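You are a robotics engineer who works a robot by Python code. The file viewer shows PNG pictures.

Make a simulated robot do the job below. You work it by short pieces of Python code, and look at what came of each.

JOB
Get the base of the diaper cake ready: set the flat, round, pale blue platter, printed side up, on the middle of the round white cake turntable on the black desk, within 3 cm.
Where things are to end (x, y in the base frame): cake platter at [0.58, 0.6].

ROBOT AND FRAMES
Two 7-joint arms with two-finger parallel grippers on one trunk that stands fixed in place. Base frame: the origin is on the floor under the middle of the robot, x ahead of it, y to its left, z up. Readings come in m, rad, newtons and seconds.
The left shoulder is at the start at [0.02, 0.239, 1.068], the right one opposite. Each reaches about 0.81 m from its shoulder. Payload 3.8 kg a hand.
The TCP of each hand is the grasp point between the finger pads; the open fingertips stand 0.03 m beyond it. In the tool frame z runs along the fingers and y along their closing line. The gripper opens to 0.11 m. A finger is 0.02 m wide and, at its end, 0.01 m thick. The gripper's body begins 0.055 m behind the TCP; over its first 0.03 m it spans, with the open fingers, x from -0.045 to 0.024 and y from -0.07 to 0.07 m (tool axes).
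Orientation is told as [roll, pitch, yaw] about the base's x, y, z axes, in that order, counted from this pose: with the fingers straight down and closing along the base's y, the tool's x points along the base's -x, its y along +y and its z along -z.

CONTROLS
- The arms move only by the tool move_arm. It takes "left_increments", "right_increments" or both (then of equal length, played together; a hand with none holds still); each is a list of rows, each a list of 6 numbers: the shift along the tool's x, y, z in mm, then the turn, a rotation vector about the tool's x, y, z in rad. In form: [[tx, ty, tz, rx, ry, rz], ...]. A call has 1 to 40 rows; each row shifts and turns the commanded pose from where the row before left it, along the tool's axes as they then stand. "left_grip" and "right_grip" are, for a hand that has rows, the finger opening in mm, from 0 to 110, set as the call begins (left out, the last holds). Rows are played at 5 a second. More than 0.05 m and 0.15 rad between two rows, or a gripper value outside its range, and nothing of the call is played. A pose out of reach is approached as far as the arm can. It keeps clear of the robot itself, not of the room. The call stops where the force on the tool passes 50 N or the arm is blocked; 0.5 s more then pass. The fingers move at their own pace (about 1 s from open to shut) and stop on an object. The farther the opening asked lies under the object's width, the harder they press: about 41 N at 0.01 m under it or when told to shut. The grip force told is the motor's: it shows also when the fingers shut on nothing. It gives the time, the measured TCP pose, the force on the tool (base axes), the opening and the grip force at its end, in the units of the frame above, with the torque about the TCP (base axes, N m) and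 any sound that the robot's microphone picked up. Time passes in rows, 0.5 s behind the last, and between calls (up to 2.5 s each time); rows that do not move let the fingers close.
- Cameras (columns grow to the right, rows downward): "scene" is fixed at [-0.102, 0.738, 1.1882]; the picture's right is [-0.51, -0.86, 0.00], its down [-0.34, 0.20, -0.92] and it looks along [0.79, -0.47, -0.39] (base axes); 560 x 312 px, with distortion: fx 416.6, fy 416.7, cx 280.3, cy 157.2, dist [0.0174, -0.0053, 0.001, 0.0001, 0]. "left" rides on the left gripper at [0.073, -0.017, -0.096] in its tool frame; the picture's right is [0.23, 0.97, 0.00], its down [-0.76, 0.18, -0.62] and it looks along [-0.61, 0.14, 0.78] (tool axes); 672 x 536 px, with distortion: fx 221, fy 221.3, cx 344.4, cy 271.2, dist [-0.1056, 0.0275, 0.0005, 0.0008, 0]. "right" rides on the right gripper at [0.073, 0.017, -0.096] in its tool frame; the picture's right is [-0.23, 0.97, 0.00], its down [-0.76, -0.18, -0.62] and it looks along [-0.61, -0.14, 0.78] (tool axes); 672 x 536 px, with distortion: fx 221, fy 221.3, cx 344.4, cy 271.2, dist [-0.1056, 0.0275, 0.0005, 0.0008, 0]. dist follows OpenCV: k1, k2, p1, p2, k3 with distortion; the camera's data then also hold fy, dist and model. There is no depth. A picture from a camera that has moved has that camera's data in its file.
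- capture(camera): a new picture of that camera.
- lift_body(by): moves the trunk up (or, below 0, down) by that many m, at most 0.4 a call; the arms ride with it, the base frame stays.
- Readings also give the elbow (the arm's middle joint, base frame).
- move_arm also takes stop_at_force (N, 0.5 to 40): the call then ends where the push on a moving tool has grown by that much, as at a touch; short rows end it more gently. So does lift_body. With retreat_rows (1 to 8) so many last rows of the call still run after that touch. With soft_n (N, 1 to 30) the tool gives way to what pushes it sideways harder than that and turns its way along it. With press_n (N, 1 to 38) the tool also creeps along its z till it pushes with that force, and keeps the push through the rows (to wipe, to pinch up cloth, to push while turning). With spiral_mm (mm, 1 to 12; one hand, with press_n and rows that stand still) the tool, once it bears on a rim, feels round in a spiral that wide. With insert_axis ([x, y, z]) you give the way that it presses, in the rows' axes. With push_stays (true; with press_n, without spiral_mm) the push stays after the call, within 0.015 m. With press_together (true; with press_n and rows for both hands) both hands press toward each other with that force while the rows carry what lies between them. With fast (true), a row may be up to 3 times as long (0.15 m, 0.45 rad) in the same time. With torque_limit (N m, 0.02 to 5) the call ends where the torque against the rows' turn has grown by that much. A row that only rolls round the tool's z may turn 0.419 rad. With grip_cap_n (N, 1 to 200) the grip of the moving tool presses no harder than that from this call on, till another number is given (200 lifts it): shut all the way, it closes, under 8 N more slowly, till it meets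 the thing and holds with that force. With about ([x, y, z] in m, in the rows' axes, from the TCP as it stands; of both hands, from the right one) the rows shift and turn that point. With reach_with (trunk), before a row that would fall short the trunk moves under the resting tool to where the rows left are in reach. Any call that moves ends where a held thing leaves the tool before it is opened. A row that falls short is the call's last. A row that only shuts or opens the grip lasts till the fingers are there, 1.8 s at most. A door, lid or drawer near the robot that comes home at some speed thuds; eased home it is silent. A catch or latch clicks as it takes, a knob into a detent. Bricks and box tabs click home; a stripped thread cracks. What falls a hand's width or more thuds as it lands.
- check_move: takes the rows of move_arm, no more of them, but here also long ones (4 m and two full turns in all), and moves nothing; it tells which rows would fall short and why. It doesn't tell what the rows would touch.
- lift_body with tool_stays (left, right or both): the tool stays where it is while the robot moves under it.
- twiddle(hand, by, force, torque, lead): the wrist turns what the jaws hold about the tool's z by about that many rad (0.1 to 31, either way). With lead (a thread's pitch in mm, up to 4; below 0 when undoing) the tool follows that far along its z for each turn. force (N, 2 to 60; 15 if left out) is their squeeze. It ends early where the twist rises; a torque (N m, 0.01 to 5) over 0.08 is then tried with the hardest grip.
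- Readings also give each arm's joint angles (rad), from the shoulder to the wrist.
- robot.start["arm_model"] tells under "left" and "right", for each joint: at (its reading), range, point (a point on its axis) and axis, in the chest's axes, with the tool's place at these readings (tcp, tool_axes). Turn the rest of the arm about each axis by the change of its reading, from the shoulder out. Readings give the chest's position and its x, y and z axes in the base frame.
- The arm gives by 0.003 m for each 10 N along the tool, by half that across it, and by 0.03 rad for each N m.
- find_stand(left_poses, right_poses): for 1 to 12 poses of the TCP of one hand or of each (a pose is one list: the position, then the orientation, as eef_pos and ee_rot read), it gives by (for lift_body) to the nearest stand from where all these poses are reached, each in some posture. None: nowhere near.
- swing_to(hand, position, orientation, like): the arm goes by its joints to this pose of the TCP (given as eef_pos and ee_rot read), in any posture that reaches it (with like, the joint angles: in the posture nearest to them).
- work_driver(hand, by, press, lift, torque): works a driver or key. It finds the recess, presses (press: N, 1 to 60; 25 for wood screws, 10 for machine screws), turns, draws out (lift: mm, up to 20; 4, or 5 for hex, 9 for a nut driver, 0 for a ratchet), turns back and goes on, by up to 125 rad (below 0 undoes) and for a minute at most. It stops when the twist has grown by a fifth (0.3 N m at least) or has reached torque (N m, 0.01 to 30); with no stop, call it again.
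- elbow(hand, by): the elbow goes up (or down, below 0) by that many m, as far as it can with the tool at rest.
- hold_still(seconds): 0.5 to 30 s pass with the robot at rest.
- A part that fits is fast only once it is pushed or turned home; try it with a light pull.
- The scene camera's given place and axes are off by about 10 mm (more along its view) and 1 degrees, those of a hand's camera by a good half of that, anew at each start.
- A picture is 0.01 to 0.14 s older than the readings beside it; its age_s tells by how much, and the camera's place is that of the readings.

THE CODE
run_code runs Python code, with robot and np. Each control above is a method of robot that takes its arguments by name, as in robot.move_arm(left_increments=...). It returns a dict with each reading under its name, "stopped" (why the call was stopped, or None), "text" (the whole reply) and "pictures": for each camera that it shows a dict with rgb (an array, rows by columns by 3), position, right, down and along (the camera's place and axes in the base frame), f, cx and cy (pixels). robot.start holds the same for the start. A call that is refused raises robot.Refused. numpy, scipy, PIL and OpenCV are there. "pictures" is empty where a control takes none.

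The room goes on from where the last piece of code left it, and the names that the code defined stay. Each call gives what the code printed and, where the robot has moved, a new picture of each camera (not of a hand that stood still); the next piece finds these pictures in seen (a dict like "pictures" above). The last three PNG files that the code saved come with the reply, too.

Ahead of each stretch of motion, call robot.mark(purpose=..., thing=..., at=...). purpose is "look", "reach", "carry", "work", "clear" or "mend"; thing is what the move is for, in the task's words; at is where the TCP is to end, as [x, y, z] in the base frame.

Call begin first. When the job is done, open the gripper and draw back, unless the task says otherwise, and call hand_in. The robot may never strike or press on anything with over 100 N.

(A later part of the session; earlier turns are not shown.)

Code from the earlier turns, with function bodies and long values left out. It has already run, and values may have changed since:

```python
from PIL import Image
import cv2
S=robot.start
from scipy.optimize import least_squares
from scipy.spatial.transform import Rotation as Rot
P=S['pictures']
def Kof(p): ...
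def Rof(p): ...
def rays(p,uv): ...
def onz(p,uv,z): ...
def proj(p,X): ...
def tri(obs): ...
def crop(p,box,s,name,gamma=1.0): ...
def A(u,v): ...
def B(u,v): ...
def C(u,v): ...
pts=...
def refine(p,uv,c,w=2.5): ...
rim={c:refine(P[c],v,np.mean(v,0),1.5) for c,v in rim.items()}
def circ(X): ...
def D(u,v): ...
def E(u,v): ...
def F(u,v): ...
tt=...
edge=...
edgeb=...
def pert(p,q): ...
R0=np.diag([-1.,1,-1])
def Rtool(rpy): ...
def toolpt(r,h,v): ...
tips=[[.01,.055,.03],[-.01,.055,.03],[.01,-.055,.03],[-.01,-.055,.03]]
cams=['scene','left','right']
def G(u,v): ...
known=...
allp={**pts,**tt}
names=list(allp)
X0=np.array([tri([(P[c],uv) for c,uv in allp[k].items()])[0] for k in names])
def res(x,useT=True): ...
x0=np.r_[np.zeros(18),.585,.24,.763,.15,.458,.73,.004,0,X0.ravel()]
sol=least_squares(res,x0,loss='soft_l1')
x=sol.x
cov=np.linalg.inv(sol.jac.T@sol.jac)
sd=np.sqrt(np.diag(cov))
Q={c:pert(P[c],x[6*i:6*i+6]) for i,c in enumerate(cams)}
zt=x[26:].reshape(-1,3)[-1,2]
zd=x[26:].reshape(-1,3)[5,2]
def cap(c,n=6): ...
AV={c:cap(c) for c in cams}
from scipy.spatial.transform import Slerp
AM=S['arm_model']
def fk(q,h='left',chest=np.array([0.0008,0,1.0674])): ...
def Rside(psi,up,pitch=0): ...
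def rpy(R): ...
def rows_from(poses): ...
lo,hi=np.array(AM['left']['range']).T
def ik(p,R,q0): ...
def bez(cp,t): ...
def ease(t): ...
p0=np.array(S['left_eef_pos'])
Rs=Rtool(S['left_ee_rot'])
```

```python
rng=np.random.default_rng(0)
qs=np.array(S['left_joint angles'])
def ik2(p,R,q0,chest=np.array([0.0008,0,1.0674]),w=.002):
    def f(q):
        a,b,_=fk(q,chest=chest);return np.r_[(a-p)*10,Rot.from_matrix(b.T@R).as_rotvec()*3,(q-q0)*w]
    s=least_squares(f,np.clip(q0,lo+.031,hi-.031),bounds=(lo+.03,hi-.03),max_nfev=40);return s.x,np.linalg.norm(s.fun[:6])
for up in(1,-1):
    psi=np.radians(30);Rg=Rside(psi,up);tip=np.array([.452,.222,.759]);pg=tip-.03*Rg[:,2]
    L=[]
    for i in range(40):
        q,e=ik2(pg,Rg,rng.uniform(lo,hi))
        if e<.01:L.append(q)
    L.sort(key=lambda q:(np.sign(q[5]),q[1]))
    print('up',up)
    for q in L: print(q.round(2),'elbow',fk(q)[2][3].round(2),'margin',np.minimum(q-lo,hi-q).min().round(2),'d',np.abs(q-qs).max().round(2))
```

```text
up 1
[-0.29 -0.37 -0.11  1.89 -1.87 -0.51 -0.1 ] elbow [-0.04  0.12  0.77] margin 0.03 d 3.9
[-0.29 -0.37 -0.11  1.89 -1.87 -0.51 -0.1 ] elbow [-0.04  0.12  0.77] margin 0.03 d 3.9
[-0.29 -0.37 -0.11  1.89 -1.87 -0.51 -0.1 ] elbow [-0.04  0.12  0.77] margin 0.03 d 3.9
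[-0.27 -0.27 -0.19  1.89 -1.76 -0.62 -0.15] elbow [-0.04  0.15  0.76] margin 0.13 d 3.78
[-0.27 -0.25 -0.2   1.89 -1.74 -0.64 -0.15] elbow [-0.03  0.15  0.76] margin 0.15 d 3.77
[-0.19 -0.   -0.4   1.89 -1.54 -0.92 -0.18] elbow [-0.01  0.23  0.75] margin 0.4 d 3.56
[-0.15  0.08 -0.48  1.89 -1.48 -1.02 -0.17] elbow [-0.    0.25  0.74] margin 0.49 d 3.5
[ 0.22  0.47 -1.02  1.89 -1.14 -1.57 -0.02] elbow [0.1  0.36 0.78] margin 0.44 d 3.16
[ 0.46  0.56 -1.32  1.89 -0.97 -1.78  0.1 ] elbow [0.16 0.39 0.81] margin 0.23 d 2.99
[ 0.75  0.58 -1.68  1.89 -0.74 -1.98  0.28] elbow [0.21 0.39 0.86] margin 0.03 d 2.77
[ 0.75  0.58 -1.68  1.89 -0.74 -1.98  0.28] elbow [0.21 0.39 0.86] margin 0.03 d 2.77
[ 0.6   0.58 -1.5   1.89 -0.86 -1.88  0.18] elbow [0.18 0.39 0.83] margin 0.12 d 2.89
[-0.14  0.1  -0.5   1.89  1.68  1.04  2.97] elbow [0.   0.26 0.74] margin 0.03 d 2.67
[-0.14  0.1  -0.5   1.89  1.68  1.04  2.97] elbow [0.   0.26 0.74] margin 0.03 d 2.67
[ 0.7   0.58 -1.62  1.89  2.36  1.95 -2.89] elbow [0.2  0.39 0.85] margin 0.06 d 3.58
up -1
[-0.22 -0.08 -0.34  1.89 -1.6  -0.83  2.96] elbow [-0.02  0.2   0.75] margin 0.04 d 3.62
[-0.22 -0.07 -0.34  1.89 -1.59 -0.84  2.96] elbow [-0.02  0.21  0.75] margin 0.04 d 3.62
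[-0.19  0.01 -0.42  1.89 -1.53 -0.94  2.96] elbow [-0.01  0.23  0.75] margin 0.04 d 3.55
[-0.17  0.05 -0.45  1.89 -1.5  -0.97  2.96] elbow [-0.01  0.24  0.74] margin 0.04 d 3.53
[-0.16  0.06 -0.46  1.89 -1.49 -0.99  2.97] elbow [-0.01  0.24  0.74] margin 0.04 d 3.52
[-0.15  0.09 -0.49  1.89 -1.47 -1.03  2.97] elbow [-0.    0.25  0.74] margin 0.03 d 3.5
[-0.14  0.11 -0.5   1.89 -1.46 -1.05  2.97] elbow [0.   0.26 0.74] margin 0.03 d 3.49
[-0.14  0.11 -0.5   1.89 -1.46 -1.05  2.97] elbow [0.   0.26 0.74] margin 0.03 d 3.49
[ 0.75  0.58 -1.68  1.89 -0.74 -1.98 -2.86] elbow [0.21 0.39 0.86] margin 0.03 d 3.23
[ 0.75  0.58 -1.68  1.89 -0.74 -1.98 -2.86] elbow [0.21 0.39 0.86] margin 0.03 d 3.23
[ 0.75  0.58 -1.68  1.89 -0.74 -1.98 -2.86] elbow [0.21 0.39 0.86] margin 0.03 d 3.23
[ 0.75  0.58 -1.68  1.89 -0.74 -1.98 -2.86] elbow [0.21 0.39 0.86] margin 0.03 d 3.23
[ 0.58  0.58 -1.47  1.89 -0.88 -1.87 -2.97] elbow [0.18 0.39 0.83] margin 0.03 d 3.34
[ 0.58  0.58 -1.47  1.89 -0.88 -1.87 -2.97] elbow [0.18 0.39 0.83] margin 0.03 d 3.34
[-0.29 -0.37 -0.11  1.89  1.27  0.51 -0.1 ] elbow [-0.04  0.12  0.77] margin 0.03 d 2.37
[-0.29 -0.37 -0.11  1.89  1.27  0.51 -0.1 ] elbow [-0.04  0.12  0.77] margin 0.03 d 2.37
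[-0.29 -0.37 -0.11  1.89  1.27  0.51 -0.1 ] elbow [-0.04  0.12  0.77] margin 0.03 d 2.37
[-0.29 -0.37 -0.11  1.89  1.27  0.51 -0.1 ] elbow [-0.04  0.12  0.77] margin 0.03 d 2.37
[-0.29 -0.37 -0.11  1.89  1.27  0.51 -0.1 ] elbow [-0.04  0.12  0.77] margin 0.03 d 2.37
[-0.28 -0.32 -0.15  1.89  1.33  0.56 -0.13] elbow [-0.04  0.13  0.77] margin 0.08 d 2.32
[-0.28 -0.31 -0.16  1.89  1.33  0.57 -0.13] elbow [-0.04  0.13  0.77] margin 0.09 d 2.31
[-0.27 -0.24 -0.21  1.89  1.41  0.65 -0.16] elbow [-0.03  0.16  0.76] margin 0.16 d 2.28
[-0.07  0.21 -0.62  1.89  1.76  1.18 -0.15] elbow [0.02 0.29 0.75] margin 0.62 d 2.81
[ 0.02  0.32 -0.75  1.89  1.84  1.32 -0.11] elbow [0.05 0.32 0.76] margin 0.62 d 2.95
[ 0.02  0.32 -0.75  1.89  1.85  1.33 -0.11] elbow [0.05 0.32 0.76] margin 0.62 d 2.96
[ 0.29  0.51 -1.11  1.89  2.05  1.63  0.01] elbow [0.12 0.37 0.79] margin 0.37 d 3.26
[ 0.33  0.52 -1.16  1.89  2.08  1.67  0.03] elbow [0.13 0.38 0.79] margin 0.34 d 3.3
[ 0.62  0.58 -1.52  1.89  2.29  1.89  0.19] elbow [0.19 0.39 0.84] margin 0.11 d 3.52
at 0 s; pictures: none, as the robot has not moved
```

```python
HP=np.array([[x,y,z] for x in(-.01,.01) for y in(-.065,.065) for z in(.03,)]+[[x,y,z] for x in(-.045,.024) for y in(-.07,.07) for z in(-.055,-.12)]+[[.095,-.02,-.1]])
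for up,qq in((1,[0.02,.32,-.75,1.89,-1.3,-1.32,-.11]),(-1,[0.02,.32,-.75,1.89,1.84,1.32,-.11])):
  for dz in(0.0,0.08):
    psi=np.radians(30);Rg=Rside(psi,up);tip=np.array([.452,.222,.759]);pg=tip-.03*Rg[:,2];pp=pg-.06*Rg[:,2]+[0,0,dz]
    q,e=ik2(pp,Rg,np.array(qq));print('up',up,dz,pp.round(3),q.round(2),e)
    for t in np.linspace(0,1,11):
        a,R,J=fk(qs+(q-qs)*t);H=a+HP@R.T
        d=pp-p0;s=np.clip((a-p0)@d/(d@d),0,1)
        print('  ',round(t,1),a.round(3),'z',R[:,2].round(2),'low',H[H[:,2].argmin()].round(3),'elbow',J[3].round(2),'wrist',J[5].round(2),'off',np.linalg.norm(a-p0-s*d).round(3))
```

```text
up 1 0.0 [0.374 0.177 0.759] [-0.08  0.29 -0.83  1.96 -1.42 -1.4  -0.12] 3.301264722735544e-07
   0.0 [0.357 0.446 1.045] z [ 0. -0. -1.] low [0.347 0.511 1.015] elbow [0.07 0.53 1.2 ] wrist [0.36 0.45 1.23] off 0.001
   0.1 [0.359 0.515 0.974] z [ 0.02  0.15 -0.99] low [0.35  0.455 0.934] elbow [0.06 0.55 1.15] wrist [0.35 0.49 1.16] off 0.1
   0.2 [0.353 0.564 0.901] z [ 0.03  0.31 -0.95] low [0.343 0.511 0.852] elbow [0.05 0.56 1.09] wrist [0.35 0.51 1.08] off 0.185
   0.3 [0.346 0.589 0.831] z [ 0.04  0.45 -0.89] low [0.352 0.543 0.775] elbow [0.05 0.56 1.04] wrist [0.34 0.5  1.  ] off 0.251
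   0.4 [0.343 0.589 0.768] z [ 0.09  0.57 -0.82] low [0.343 0.552 0.706] elbow [0.04 0.55 0.98] wrist [0.33 0.48 0.92] off 0.295
   0.5 [0.345 0.565 0.716] z [ 0.18  0.65 -0.74] low [0.341 0.537 0.649] elbow [0.03 0.53 0.92] wrist [0.31 0.44 0.86] off 0.313
   0.6 [0.354 0.517 0.679] z [ 0.32  0.7  -0.64] low [0.349 0.498 0.609] elbow [0.03 0.5  0.88] wrist [0.29 0.38 0.8 ] off 0.303
   0.7 [0.366 0.448 0.661] z [ 0.48  0.7  -0.53] low [0.364 0.438 0.589] elbow [0.02 0.46 0.83] wrist [0.27 0.32 0.76] off 0.264
   0.8 [0.378 0.363 0.667] z [ 0.65  0.65 -0.39] low [0.383 0.361 0.595] elbow [0.02 0.42 0.8 ] wrist [0.25 0.24 0.74] off 0.198
   0.9 [0.382 0.269 0.7  ] z [ 0.79  0.58 -0.21] low [0.399 0.272 0.63 ] elbow [0.02 0.36 0.77] wrist [0.23 0.16 0.74] off 0.108
   1.0 [0.374 0.177 0.759] z [ 0.87  0.5  -0.  ] low [0.314 0.17  0.689] elbow [0.02 0.31 0.75] wrist [0.21 0.08 0.76] off 0.0
up 1 0.08 [0.374 0.177 0.839] [-0.02  0.28 -0.83  2.2  -1.34 -1.46 -0.4 ] 2.984077287519415e-06
   0.0 [0.357 0.446 1.045] z [ 0. -0. -1.] low [0.347 0.511 1.015] elbow [0.07 0.53 1.2 ] wrist [0.36 0.45 1.23] off 0.001
   0.1 [0.356 0.508 0.973] z [ 0.02  0.15 -0.99] low [0.344 0.448 0.934] elbow [0.06 0.55 1.15] wrist [0.35 0.48 1.16] off 0.095
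   0.2 [0.351 0.547 0.902] z [ 0.03  0.29 -0.96] low [0.355 0.493 0.854] elbow [0.05 0.56 1.09] wrist [0.34 0.49 1.08] off 0.175
   0.3 [0.348 0.563 0.836] z [ 0.07  0.42 -0.91] low [0.346 0.516 0.781] elbow [0.05 0.56 1.04] wrist [0.33 0.48 1.01] off 0.238
   0.4 [0.35  0.554 0.778] z [ 0.15  0.52 -0.84] low [0.342 0.516 0.718] elbow [0.04 0.55 0.98] wrist [0.32 0.46 0.94] off 0.278
   0.5 [0.358 0.522 0.734] z [ 0.26  0.59 -0.77] low [0.346 0.493 0.669] elbow [0.04 0.53 0.92] wrist [0.31 0.41 0.88] off 0.293
   0.6 [0.371 0.469 0.708] z [ 0.41  0.61 -0.67] low [0.359 0.45  0.639] elbow [0.03 0.5  0.87] wrist [0.29 0.35 0.84] off 0.282
   0.7 [0.384 0.4   0.704] z [ 0.57  0.6  -0.56] low [0.377 0.39  0.633] elbow [0.03 0.46 0.83] wrist [0.27 0.29 0.81] off 0.243
   0.8 [0.392 0.322 0.725] z [ 0.72  0.56 -0.4 ] low [0.396 0.319 0.653] elbow [0.03 0.41 0.8 ] wrist [0.26 0.22 0.8 ] off 0.18
   0.9 [0.391 0.244 0.771] z [ 0.83  0.52 -0.21] low [0.407 0.247 0.701] elbow [0.03 0.36 0.77] wrist [0.23 0.15 0.81] off 0.096
   1.0 [0.374 0.177 0.839] z [0.87 0.5  0.  ] low [0.293 0.078 0.769] elbow [0.03 0.31 0.75] wrist [0.21 0.08 0.84] off 0.0
up -1 0.0 [0.374 0.177 0.759] [-0.08  0.29 -0.83  1.96  1.73  1.4  -0.12] 3.2811748648076456e-07
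   0.0 [0.357 0.446 1.045] z [ 0. -0. -1.] low [0.347 0.511 1.015] elbow [0.07 0.53 1.2 ] wrist [0.36 0.45 1.23] off 0.001
   0.1 [0.391 0.443 0.98 ] z [ 0.19 -0.22 -0.96] low [0.387 0.499 0.934] elbow [0.06 0.55 1.15] wrist [0.35 0.49 1.16] off 0.054
   0.2 [0.422 0.431 0.923] z [ 0.39 -0.39 -0.83] low [0.424 0.476 0.867] elbow [0.05 0.56 1.09] wrist [0.35 0.51 1.08] off 0.095
   0.3 [0.446 0.41  0.875] z [ 0.57 -0.49 -0.66] low [0.457 0.445 0.813] elbow [0.05 0.56 1.04] wrist [0.34 0.5  1.  ] off 0.123
   0.4 [0.464 0.385 0.837] z [ 0.73 -0.51 -0.46] low [0.482 0.411 0.772] elbow [0.04 0.55 0.98] wrist [0.33 0.48 0.92] off 0.14
   0.5 [0.473 0.356 0.807] z [ 0.86 -0.45 -0.26] low [0.498 0.375 0.742] elbow [0.03 0.53 0.92] wrist [0.31 0.44 0.86] off 0.144
   0.6 [0.473 0.324 0.785] z [ 0.94 -0.32 -0.08] low [0.419 0.356 0.717] elbow [0.03 0.5  0.88] wrist [0.29 0.38 0.8 ] off 0.138
   0.7 [0.463 0.29  0.769] z [ 0.99 -0.13  0.04] low [0.348 0.311 0.691] elbow [0.02 0.46 0.83] wrist [0.27 0.32 0.76] off 0.12
   0.8 [0.443 0.254 0.76 ] z [0.99 0.08 0.1 ] low [0.332 0.24  0.675] elbow [0.02 0.42 0.8 ] wrist [0.25 0.24 0.74] off 0.09
   0.9 [0.413 0.217 0.757] z [0.95 0.3  0.09] low [0.31  0.168 0.674] elbow [0.02 0.36 0.77] wrist [0.23 0.16 0.74] off 0.051
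   1.0 [0.374 0.177 0.759] z [ 0.87  0.5  -0.  ] low [0.304 0.188 0.689] elbow [0.02 0.31 0.75] wrist [0.21 0.08 0.76] off 0.0
up -1 0.08 [0.374 0.177 0.839] [-0.04  0.27 -0.81  2.2   1.79  1.44 -0.4 ] 1.0672977597229648e-06
   0.0 [0.357 0.446 1.045] z [ 0. -0. -1.] low [0.347 0.511 1.015] elbow [0.07 0.53 1.2 ] wrist [0.36 0.45 1.23] off 0.001
   0.1 [0.388 0.435 0.98 ] z [ 0.19 -0.23 -0.95] low [0.387 0.491 0.934] elbow [0.06 0.55 1.15] wrist [0.35 0.48 1.16] off 0.055
   0.2 [0.417 0.411 0.927] z [ 0.38 -0.43 -0.82] low [0.425 0.456 0.871] elbow [0.05 0.56 1.09] wrist [0.34 0.49 1.08] off 0.091
   0.3 [0.44  0.379 0.888] z [ 0.55 -0.55 -0.63] low [0.459 0.413 0.827] elbow [0.05 0.56 1.03] wrist [0.33 0.48 1.01] off 0.113
   0.4 [0.456 0.344 0.863] z [ 0.71 -0.59 -0.39] low [0.485 0.368 0.801] elbow [0.04 0.55 0.98] wrist [0.32 0.46 0.94] off 0.123
   0.5 [0.466 0.31  0.849] z [ 0.83 -0.53 -0.16] low [0.502 0.328 0.789] elbow [0.04 0.53 0.92] wrist [0.31 0.41 0.88] off 0.122
   0.6 [0.466 0.279 0.844] z [ 0.92 -0.39  0.05] low [0.367 0.343 0.767] elbow [0.03 0.5  0.87] wrist [0.29 0.35 0.84] off 0.113
   0.7 [0.457 0.252 0.843] z [ 0.97 -0.18  0.18] low [0.356 0.281 0.749] elbow [0.03 0.46 0.83] wrist [0.27 0.29 0.81] off 0.097
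   0.8 [0.439 0.228 0.843] z [0.97 0.07 0.22] low [0.339 0.218 0.744] elbow [0.03 0.41 0.79] wrist [0.25 0.21 0.8 ] off 0.073
   0.9 [0.411 0.204 0.841] z [0.94 0.31 0.16] low [0.314 0.156 0.751] elbow [0.03 0.36 0.77] wrist [0.23 0.15 0.81] off 0.041
   1.0 [0.374 0.177 0.839] z [0.87 0.5  0.  ] low [0.248 0.156 0.769] elbow [0.03 0.3  0.75] wrist [0.21 0.08 0.84] off 0.0
at 0 s; pictures: none, as the robot has not moved
```

```python
psi=np.radians(35);Rg=Rside(psi,-1);tip=np.array([.452,.221,.759]);pg=tip-.03*Rg[:,2];pp=pg-.05*Rg[:,2]+[0,0,.11]
q,e=ik2(pp,Rg,np.array([0.15,.42,-.9,2.2,1.9,1.5,-.4]));print(q.round(2),e,rpy(Rg))
ok=True
for t in np.linspace(0,1,11):
    a,R,J=fk(qs+(q-qs)*t);H=a+HP@R.T; lowp=H[H[:,2].argmin()]
    print(round(t,1),a.round(3),lowp.round(3),J[3].round(2)); ok&=lowp[2]>.76 and not np.any((H[:,0]>.42)&(H[:,2]<.79))
if ok:
    robot.mark(purpose='reach',thing='cake platter',at=pg.tolist())
    r=robot.swing_to(hand='left',position=pp.tolist(),orientation=rpy(Rg).tolist(),like=q.tolist());print(r['text'])
```

```text
[ 0.14  0.27 -0.9   2.19  1.84  1.65 -0.48] 4.982002592375756e-07 [-1.57079633  0.          2.18166156]
0.0 [0.357 0.446 1.045] [0.347 0.511 1.015] [0.07 0.53 1.2 ]
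0.1 [0.392 0.434 0.985] [0.393 0.489 0.939] [0.06 0.55 1.15]
0.2 [0.426 0.409 0.939] [0.437 0.454 0.883] [0.05 0.56 1.09]
0.3 [0.454 0.379 0.909] [0.478 0.412 0.849] [0.05 0.56 1.04]
0.4 [0.475 0.346 0.892] [0.509 0.37  0.833] [0.05 0.55 0.98]
0.5 [0.487 0.315 0.885] [0.451 0.369 0.82 ] [0.05 0.53 0.92]
0.6 [0.488 0.287 0.884] [0.393 0.342 0.795] [0.05 0.5  0.87]
0.7 [0.479 0.262 0.884] [0.385 0.279 0.78 ] [0.06 0.46 0.83]
0.8 [0.459 0.237 0.881] [0.368 0.215 0.776] [0.07 0.41 0.8 ]
0.9 [0.428 0.209 0.876] [0.34  0.15  0.782] [0.08 0.36 0.77]
1.0 [0.386 0.175 0.869] [0.262 0.143 0.799] [0.08 0.3  0.76]
Traceback (most recent call last):
  File "code10", line 10, in <module>
    r=robot.swing_to(hand='left',position=pp.tolist(),orientation=rpy(Rg).tolist(),like=q.tolist());print(r['text'])
Refused: it found no way there; nothing moved
at 0 s; pictures: scene
```

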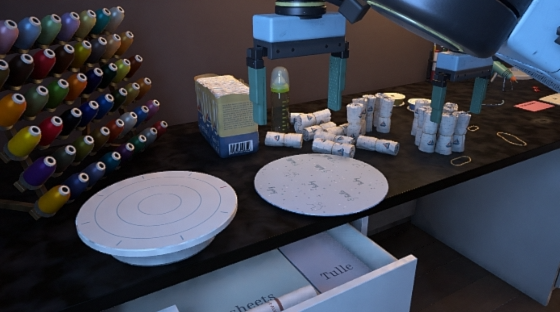

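```python
for deg in(15,25,35):
    R=Rside(np.radians(deg),-1);g=tip-.03*R[:,2]
    for nm,p in(('grasp',g),('pre',g-.05*R[:,2]),('prehigh',g-.05*R[:,2]+[0,0,.11])):
        f=robot.find_stand(left_poses=[list(map(float,np.r_[p,rpy(R)]))]);print(deg,nm,f['text'] if isinstance(f,dict) else f)
path=[fk(qs+(q-qs)*t)[:2] for t in np.linspace(0,1,31)]
print(robot.check_move(left_increments=rows_from(path))['text'])
```

```text
15 grasp by: 0.0
15 pre by: 0.0
15 prehigh by: 0.0
25 grasp by: 0.0
25 pre by: 0.0
25 prehigh by: 0.0
35 grasp by: 0.0
35 pre by: 0.0
35 prehigh by: 0.0
every row is in reach
at 0 s; pictures: scene
```

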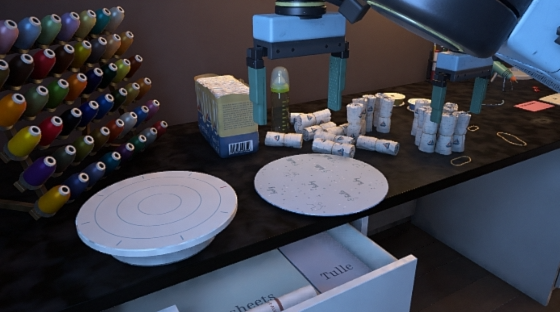

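```python
def boxpts(xr,yr,zr,n=5): return np.array([[a,b,c] for a in np.linspace(*xr,n) for b in np.linspace(*yr,n) for c in np.linspace(*zr,n)])
def hand(gap): return np.vstack([boxpts((-.01,.01),(gap/2,gap/2+.015),(-.055,.03)),boxpts((-.01,.01),(-gap/2-.015,-gap/2),(-.055,.03)),boxpts((-.045,.03),(-.07,.07),(-.125,-.055),9),boxpts((.05,.10),(-.04,.01),(-.13,-.085)),boxpts((-.045,.045),(-.045,.045),(-.23,-.125))])
OB={'desk':([.459,-1,.72],[1.1,1.1,.752]),'front':([.31,.211,.55],[.33,.772,.716]),'side':([.33,.222,.57],[.47,.245,.706]),'tt':([.44,.46,.75],[.72,.74,.814]),'platter':([.435,.16,.75],[.74,.31,.764]),'rfinger':([.41,.07,.92],[.435,.092,1.01]),'rbody':([.33,-.05,1.005],[.47,.09,1.15])}
def clear(poses,gap):
    H=hand(gap);o={}
    for k,(a,b) in OB.items():
        d=[np.linalg.norm(np.maximum(0,np.maximum(np.array(a)-(p+H@R.T),(p+H@R.T)-np.array(b))),axis=1).min() for p,R in poses];o[k]=(round(float(min(d)),3),int(np.argmin(d)))
    return o
pre=pg-.05*Rg[:,2]
qh,e=ik2(pre+[0,0,.09],Rg,q)
N=36;poses=[]
e0=p0-fk(qs)[0]
for i in range(N+1):
    u=i/N; a=min(1,u/.84); t=.5*a+.5*ease(a) if a<.5 else None
    t=ease(a)
    a,R,J=fk(qs+(qh-qs)*t); uu,_,vt=np.linalg.svd(R)
    poses.append((a+e0*(1-t)-np.array([0,0,.09])*ease((u-.62)/.38),uu@vt))
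poses[0]=(p0,Rs);poses[-1]=(pre,Rg)
rows=rows_from(poses);ra=np.array(rows)
print(np.linalg.norm(ra[:,:3],axis=1).max(),np.linalg.norm(ra[:,3:],axis=1).max())
print(clear(poses,.044));print(clear([(pre+(pg-pre)*t,Rg) for t in np.linspace(0,1,6)],.044))
print(robot.check_move(left_increments=rows_from(poses+[(pg,Rg),(pg+[0,0,.08],Rg),(pg+[-.015,.365,.08],Rg),(pg+[-.015,.365,.06],Rg)]))['text'])
```

```text
23.170642413930356 0.14687015343154203
{'desk': (0.029, 19), 'front': (0.031, 32), 'side': (0.027, 36), 'tt': (0.044, 13), 'platter': (0.01, 20), 'rfinger': (0.06, 24), 'rbody': (0.113, 25)}
{'desk': (0.001, 5), 'front': (0.017, 3), 'side': (0.013, 5), 'tt': (0.231, 5), 'platter': (0.013, 3), 'rfinger': (0.105, 5), 'rbody': (0.176, 3)}
every row is in reach
at 0 s; pictures: scene
```

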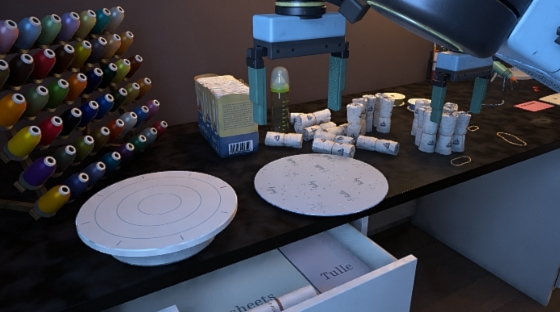

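```python
qh,e=ik2(pre+[0,0,.11],Rg,q)
N=40;poses=[]
for i in range(N+1):
    u=i/N; t=ease(min(1,u/.84))
    a,R,J=fk(qs+(qh-qs)*t); uu,_,vt=np.linalg.svd(R)
    poses.append((a+e0*(1-t)+np.array([0,0,.025])*np.sin(np.pi*t)-np.array([0,0,.11])*ease((u-.60)/.40),uu@vt))
poses[0]=(p0,Rs);poses[-1]=(pre,Rg)
rows=rows_from(poses);ra=np.array(rows)
print(np.linalg.norm(ra[:,:3],axis=1).max(),np.linalg.norm(ra[:,3:],axis=1).max())
cl=clear(poses,.044);print(cl)
ck=robot.check_move(left_increments=rows)['text'];print(ck)
if ck.startswith('every row') and min(v[0] for v in cl.values())>.024:
    robot.mark(purpose='reach',thing='cake platter',at=pg.tolist())
    r=robot.move_arm(left_increments=rows,left_grip=44);print(r['text'])
```

```text
19.292156348199093 0.13460575000673913
{'desk': (0.042, 35), 'front': (0.031, 38), 'side': (0.027, 40), 'tt': (0.071, 14), 'platter': (0.018, 33), 'rfinger': (0.037, 26), 'rbody': (0.094, 27)}
every row is in reach
at 0 s; pictures: scene
```

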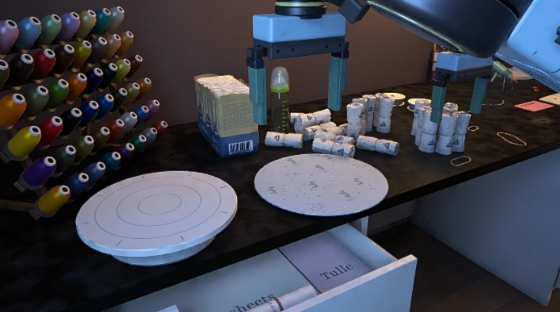

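```python
robot.mark(purpose='reach',thing='cake platter',at=pg.tolist())
r=robot.move_arm(left_increments=rows,left_grip=44);print(r['text']);print(pre,rpy(Rg))
```

```text
t: 8.7
left_eef_pos: [0.3892, 0.1753, 0.7575]
left_ee_rot: [-1.574, 0.003, 2.179]
left_ft_force: [0.3, -0.4, -0.1]
left_moment: [-0.01, 0.03, 0.01]
left_finger_gap: 0.0434
left_grasp_force: 0.0
left_joint angles: [-0.066, 0.182, -0.766, 1.883, 1.677, 1.403, -0.136]
left_elbow: [0.0203, 0.2814, 0.7471]
right_eef_pos: [0.4225, 0.0193, 0.9514]
right_ee_rot: [-0.002, 0.0, 0.001]
right_ft_force: [0.1, 0.0, 0.3]
right_moment: [-0.02, 0.04, 0.0]
right_finger_gap: 0.1098
right_grasp_force: 0.0
right_joint angles: [1.559, 0.155, -1.328, 1.559, -1.587, 1.812, -1.742]
right_elbow: [0.3448, -0.2586, 1.0706]
left joints allow a turn about the tool's z of: [2.967, -3.142]
trunk travel left (down, up): [-0.165, 0.405]
chest position: [0.0008, 0.0, 1.0675]
chest axes: [[1.0, 0.0, 0.0], [0.0, 1.0, 0.0], [0.0, 0.0, 1.0]]
[0.38646784 0.17511389 0.759     ] [-1.57079633  0.          2.18166156]
at 9 s; pictures: scene, left
```

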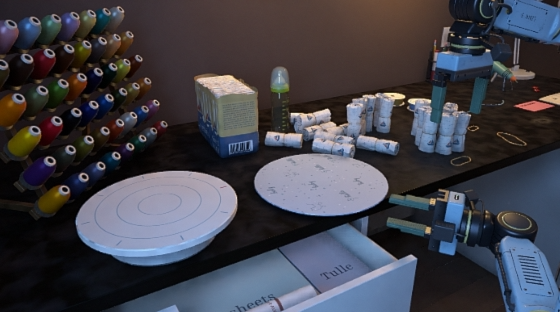

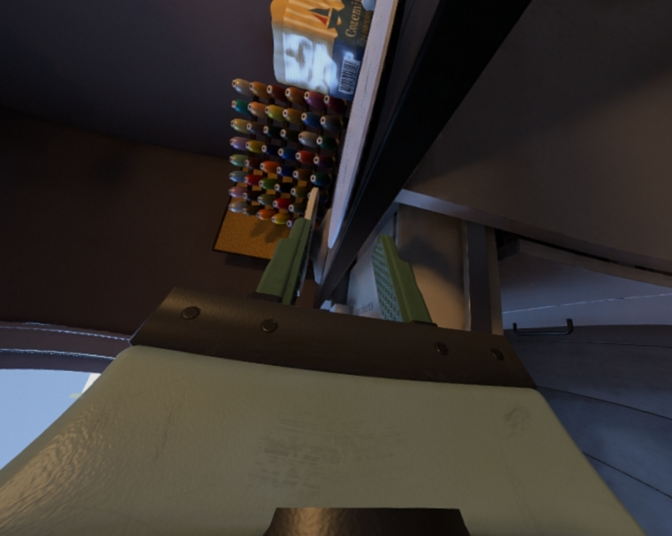

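```python
xcal=x.copy()
def fix(p,c):
    i=cams.index(c);d=xcal[6*i:6*i+6];M=Rof(p)@Rof(P[c]).T
    return pert(p,np.r_[M@d[:3],M@d[3:]])
def ring(cx,cy,z,rr,n=90): a=np.linspace(0,2*np.pi,n);return np.c_[cx+rr*np.cos(a),cy+rr*np.sin(a),np.full(n,z)]
def overlay(p,sets,box,s,name,gamma=.6):
    a=(255*(p['rgb']/255.)**gamma).astype(np.uint8);im=Image.fromarray(a).crop(box);im=np.array(im.resize((im.width*s,im.height*s),Image.BICUBIC))
    for X,col in sets:
        X=np.array(X);c=(X-p['position'])@Rof(p);X=X[c[:,2]>.4*np.linalg.norm(c,axis=1)]
        for u,v in proj(p,X): cv2.circle(im,(int((u-box[0]+.5)*s),int((v-box[1]+.5)*s)),2,col,-1)
    Image.fromarray(im).save(name)
L1=fix(cap('left',4),'left');S1=fix(cap('scene',4),'scene');r1=r
ys=np.linspace(.05,.7,66)
sets=[(ring(.587,.235,.761,.152),(255,0,0)),(np.c_[ys*0+.461,ys,ys*0+.751],(0,255,0)),(np.c_[ys*0+.461,ys,ys*0+.7225],(0,255,255)),(toolpt(r,'left',[[a,b*.0217,.03] for a in(-.01,.01) for b in(-1,1)]),(255,255,0))]
overlay(L1,sets,(270,0,540,320),5,'a.png',.5);overlay(S1,sets,(300,150,540,300),6,'b.png')
```

```text
at 9 s; pictures: a.png, b.png
```

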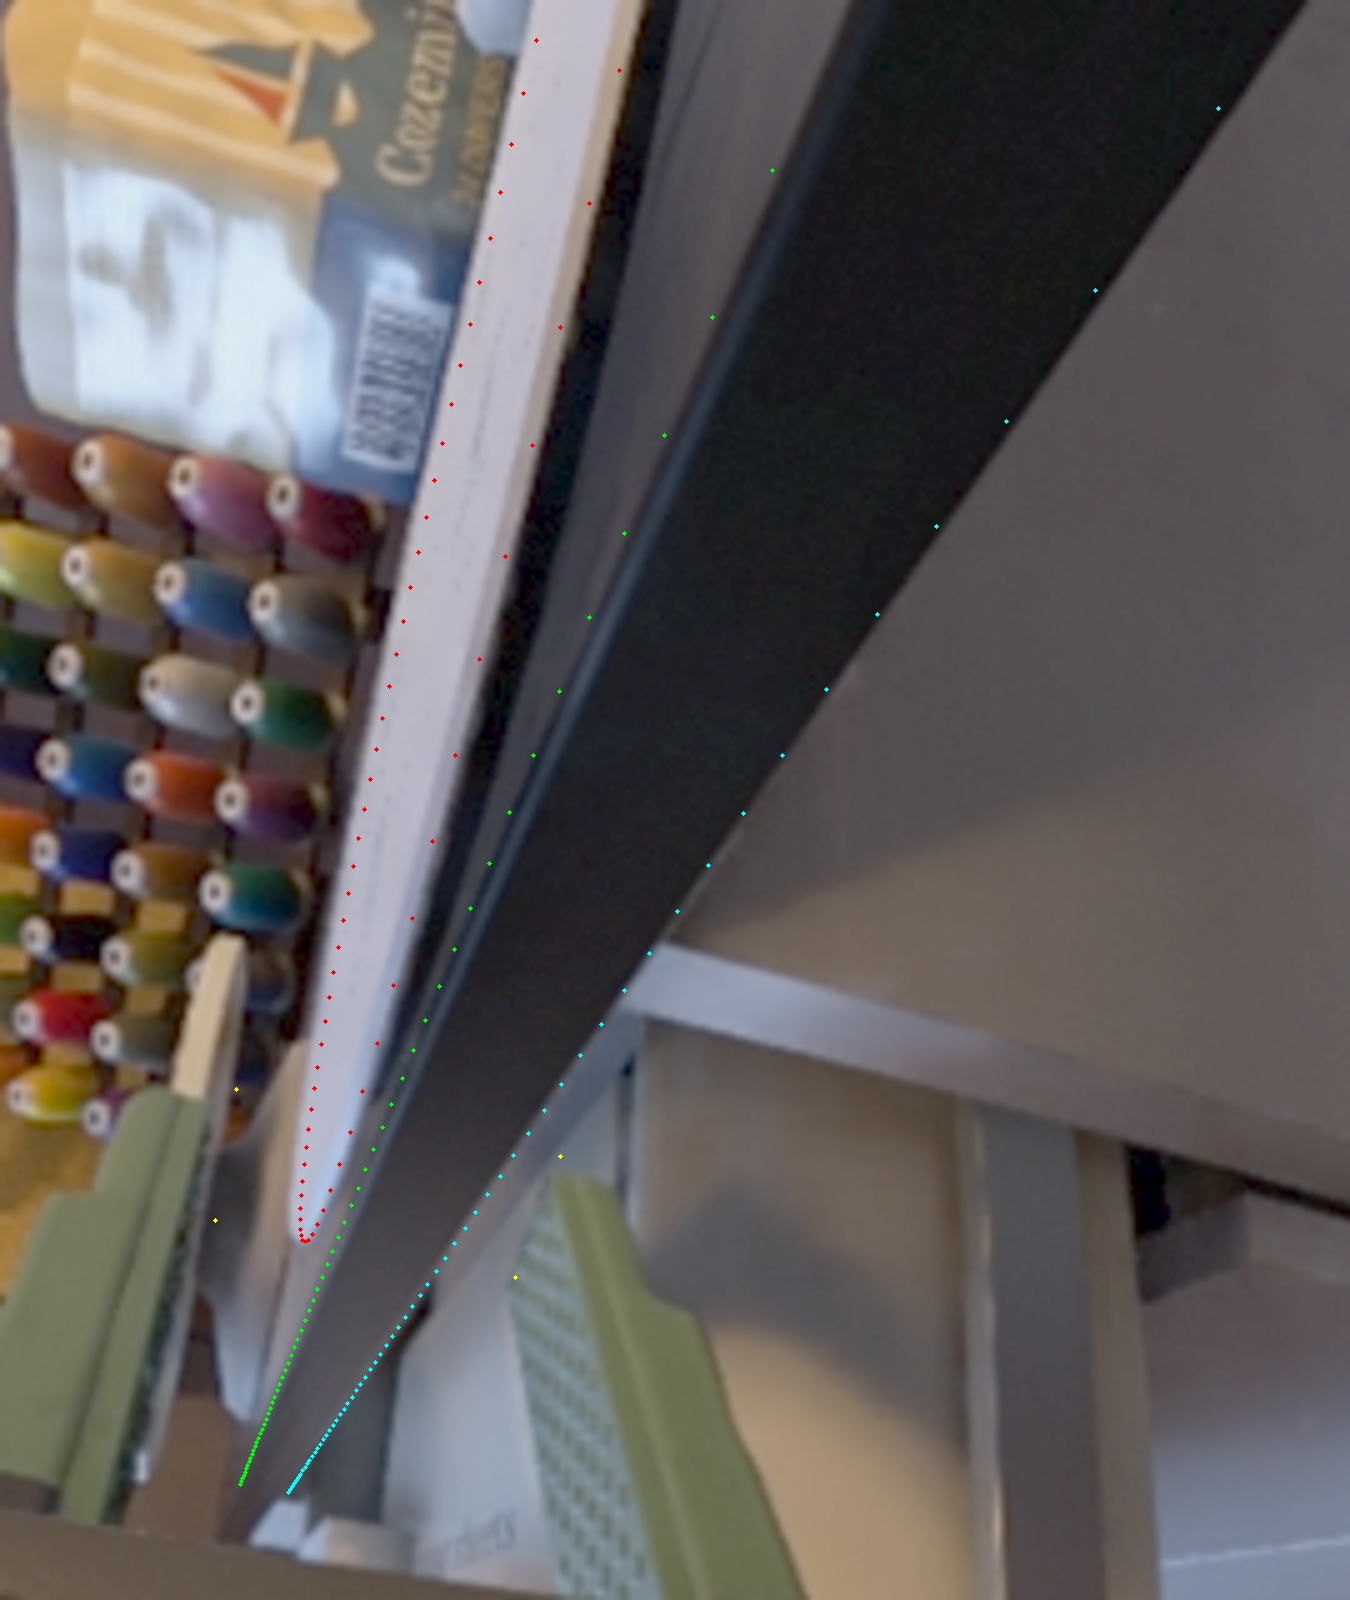

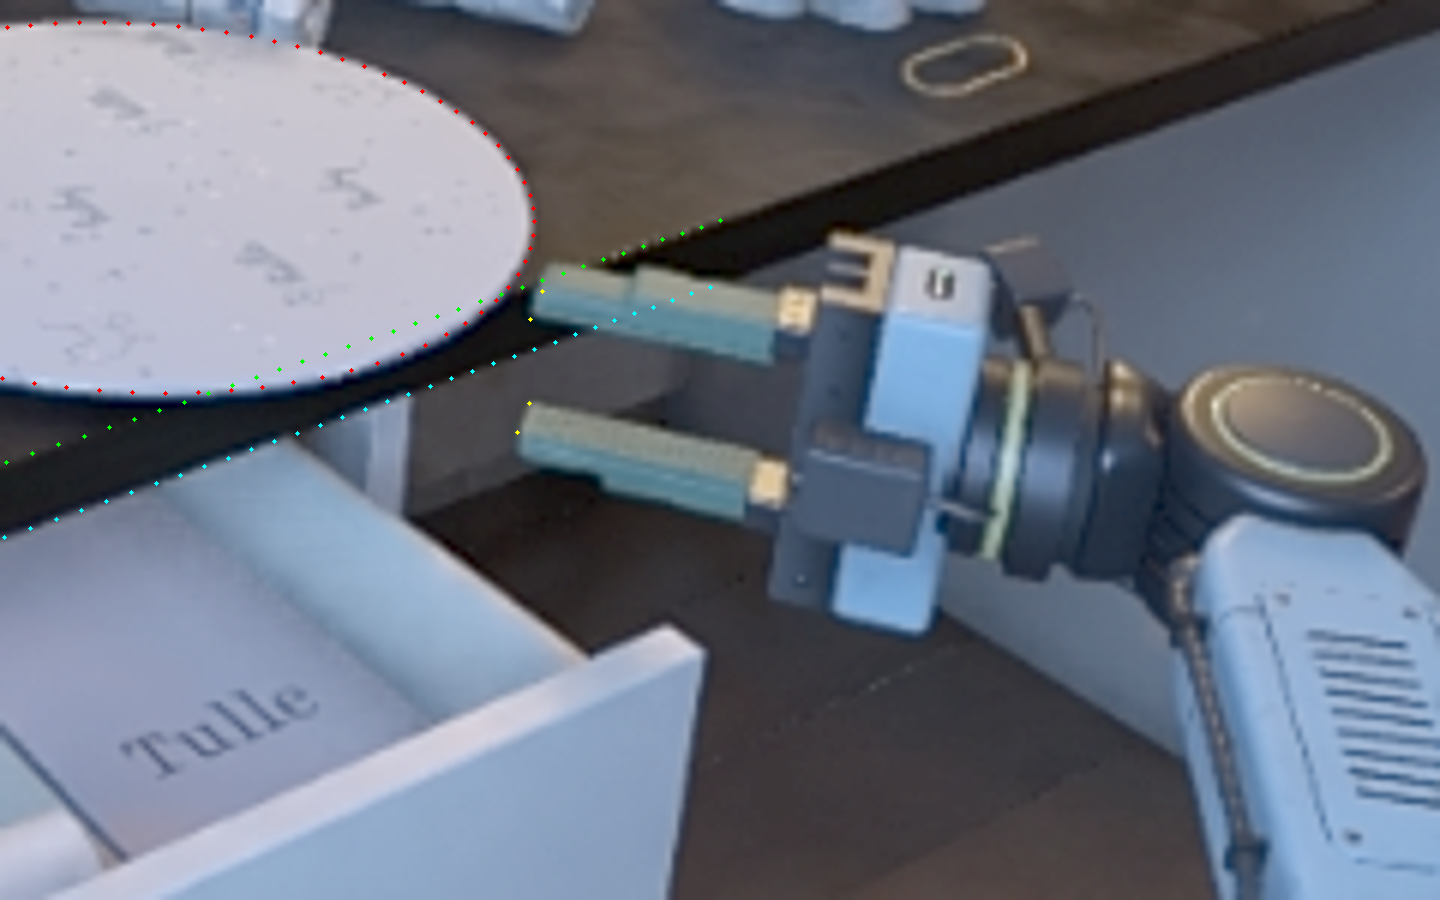

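```python
def cur(r): return np.array(r['left_eef_pos']),Rtool(r['left_ee_rot'])
def path_rows(r,cps,R1,n,easing=True):
    p,R=cur(r);sl=Slerp([0,1],Rot.from_matrix([R,R1]));ts=[ease(i/n) if easing else i/n for i in range(n+1)]
    ps=[(bez([p]+list(cps),t),sl(t).as_matrix()) for t in ts];return rows_from(ps),ps
pg=np.array([.452,.223,.760])-.03*Rg[:,2]
rows,ps=path_rows(r,[pg],Rg,8,False)
robot.mark(purpose='reach',thing='cake platter',at=pg.tolist())
r=robot.move_arm(left_increments=rows,stop_at_force=5)
def show(r): print({k:r[k] for k in('stopped','t','left_eef_pos','left_ee_rot','left_ft_force','left_moment','left_finger_gap','left_grasp_force')},[l for l in r['text'].split('\n') if 'sound' in l or 'hear' in l])
show(r);print(pg)
if r['stopped'] is None and np.linalg.norm(r['left_ft_force'])<3:
    r=robot.move_arm(left_increments=[[0]*6]*3,left_grip=0);print(r['text'])
```

```text
{'stopped': None, 't': 11.1, 'left_eef_pos': [0.4255, 0.2048, 0.7607], 'left_ee_rot': [-1.571, -0.002, 2.187], 'left_ft_force': [0.7, -0.4, -0.9], 'left_moment': [0.01, 0.01, -0.01], 'left_finger_gap': 0.0434, 'left_grasp_force': 0.1} []
[0.42742544 0.20579271 0.76      ]
t: 12.2
left_eef_pos: [0.4251, 0.2045, 0.7606]
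left_ee_rot: [-1.571, -0.002, 2.185]
left_ft_force: [0.5, 0.3, 0.0]
left_mean force: [0.01, 0.27, -0.17]
left_moment: [0.02, 0.01, 0.0]
left_finger_gap: 0.0036
left_grasp_force: 40.9
left_joint angles: [0.005, 0.222, -0.696, 1.845, 1.777, 1.349, -0.138]
left_elbow: [0.0436, 0.2932, 0.749]
right_eef_pos: [0.4226, 0.0193, 0.9514]
right_ee_rot: [-0.002, 0.0, 0.001]
right_ft_force: [-0.1, -0.3, 0.7]
right_mean force: [0.15, -0.35, -0.14]
right_moment: [0.04, 0.01, 0.0]
right_finger_gap: 0.1098
right_grasp_force: 0.1
right_joint angles: [1.559, 0.155, -1.328, 1.56, -1.587, 1.812, -1.742]
right_elbow: [0.343, -0.26, 1.0722]
left joints allow a turn about the tool's z of: [2.967, -3.142]
trunk travel left (down, up): [-0.165, 0.405]
chest position: [0.0008, 0.0, 1.0678]
chest axes: [[1.0, 0.0, -0.0001], [0.0, 1.0, 0.0], [0.0001, 0.0, 1.0]]
at 12 s; pictures: scene, left
```

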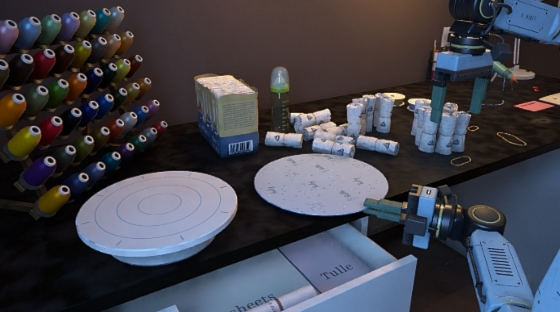

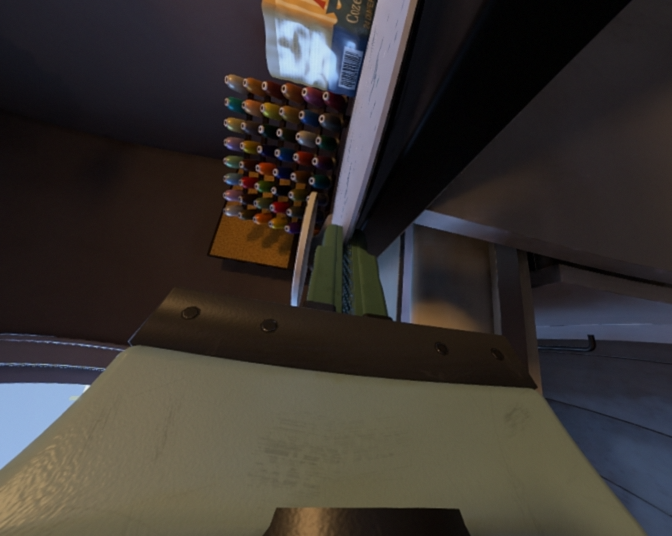

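```python
rg=r;L2=fix(cap('left',4),'left');S2=fix(cap('scene',4),'scene')
sets[-1]=(toolpt(r,'left',[[a,-.002,z] for a in(-.01,.01) for z in(.03,.02,.01,0)]),(255,255,0))
overlay(L2,sets,(280,170,420,320),8,'a.png',.5);overlay(S2,sets,(320,170,460,270),10,'b.png')
```

```text
at 12 s; pictures: a.png, b.png
```

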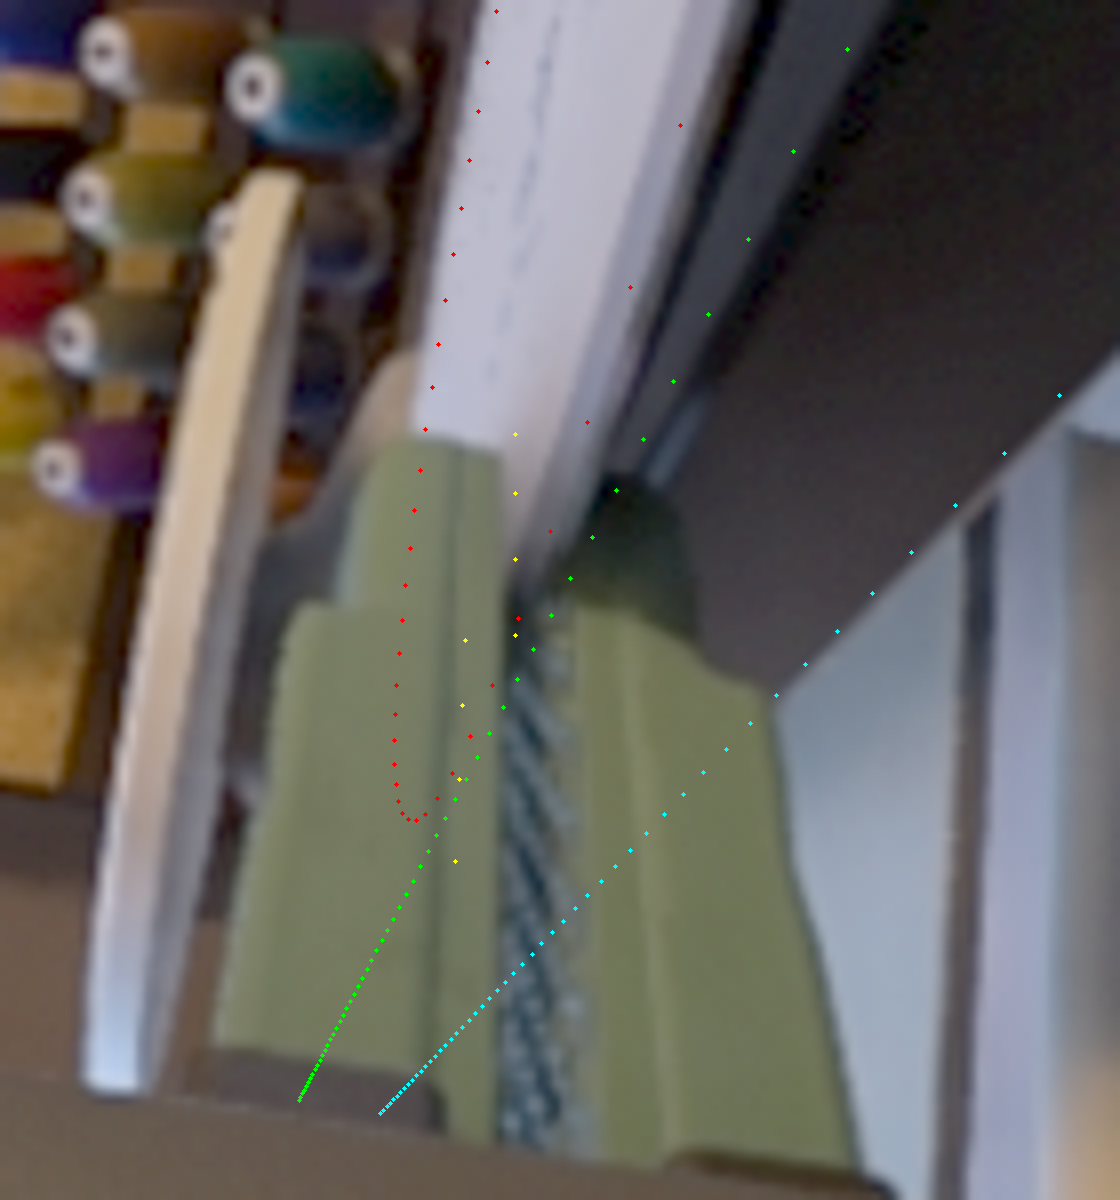

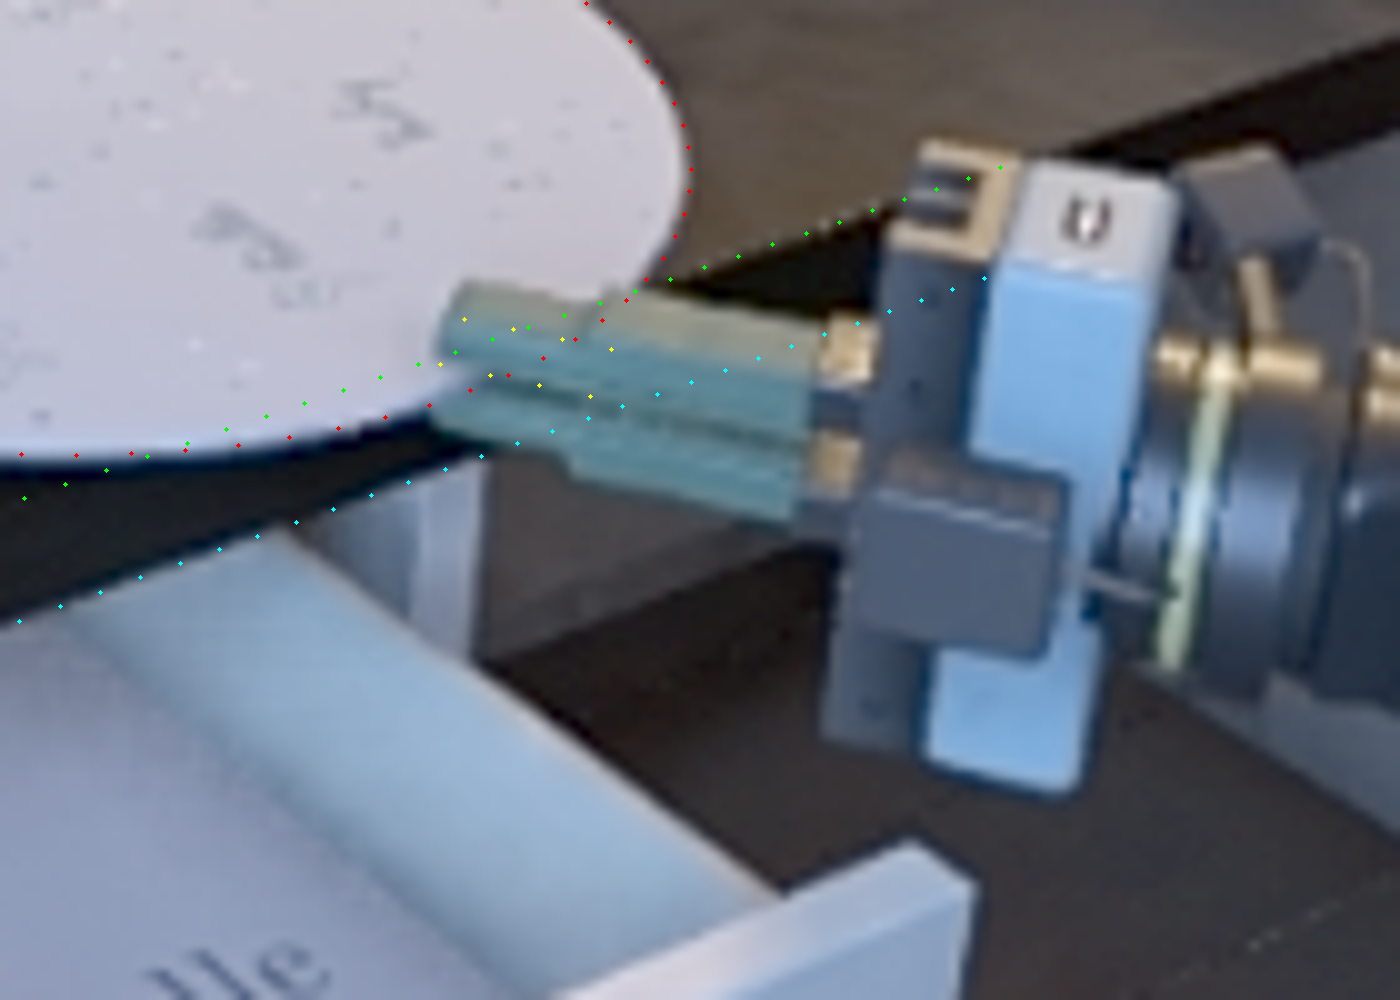

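```python
pc,Rc=cur(r); off=np.array([.587,.235,.7606])-pc
place=np.array([.570,.599,.823])-off
robot.mark(purpose='carry',thing='cake platter',at=place.tolist())
rows,ps=path_rows(r,[pc+[-.003,0,.06],pc+[-.008,.012,.095]],Rg,10)
r=robot.move_arm(left_increments=rows);show(r)
```

```text
{'stopped': None, 't': 14.8, 'left_eef_pos': [0.419, 0.2181, 0.8567], 'left_ee_rot': [-1.564, -0.001, 2.186], 'left_ft_force': [-0.6, 0.5, -1.8], 'left_moment': [-0.09, 0.38, 0.01], 'left_finger_gap': 0.0036, 'left_grasp_force': 41.3} []
at 15 s; pictures: scene, left
```

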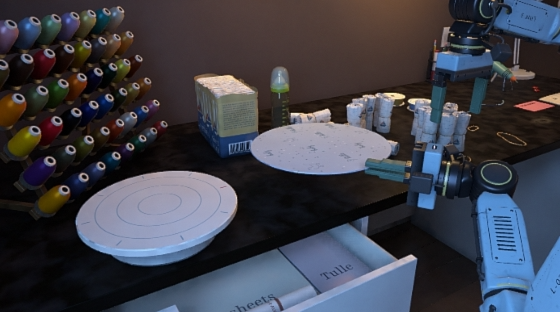

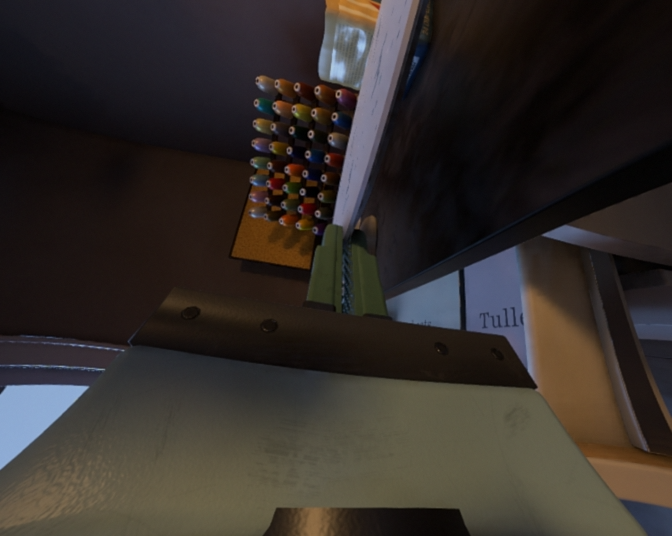

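```python
pG,RG=cur(rg)
ringT=(ring(.587,.235,.7618,.152)-pG)@RG; cT=(np.array([.587,.235,.7618])-pG)@RG
L3=fix(cap('left',4),'left');S3=fix(cap('scene',4),'scene')
pc,Rc=cur(r);W=pc+ringT@Rc.T;print(W[:,2].min(),W[:,2].max(),pc+Rc@cT)
overlay(L3,[(W,(255,0,0))],(300,0,460,260),5,'a.png',.6);overlay(L2,[(pG+ringT@RG.T,(255,0,0))],(300,0,460,260),5,'c.png',.6)
im=Image.new('RGB',(1600,1300));im.paste(Image.open('c.png'),(0,0));im.paste(Image.open('a.png'),(800,0));im.save('a.png')
import os;os.remove('c.png')
overlay(S3,[(W,(255,0,0)),(ring(.58,.6,.812,.14),(0,255,0))],(60,100,460,280),4,'b.png')
```

```text
0.8558445761369962 0.8579938169899184 [0.58087274 0.24876703 0.85691914]
at 15 s; pictures: a.png, b.png
```

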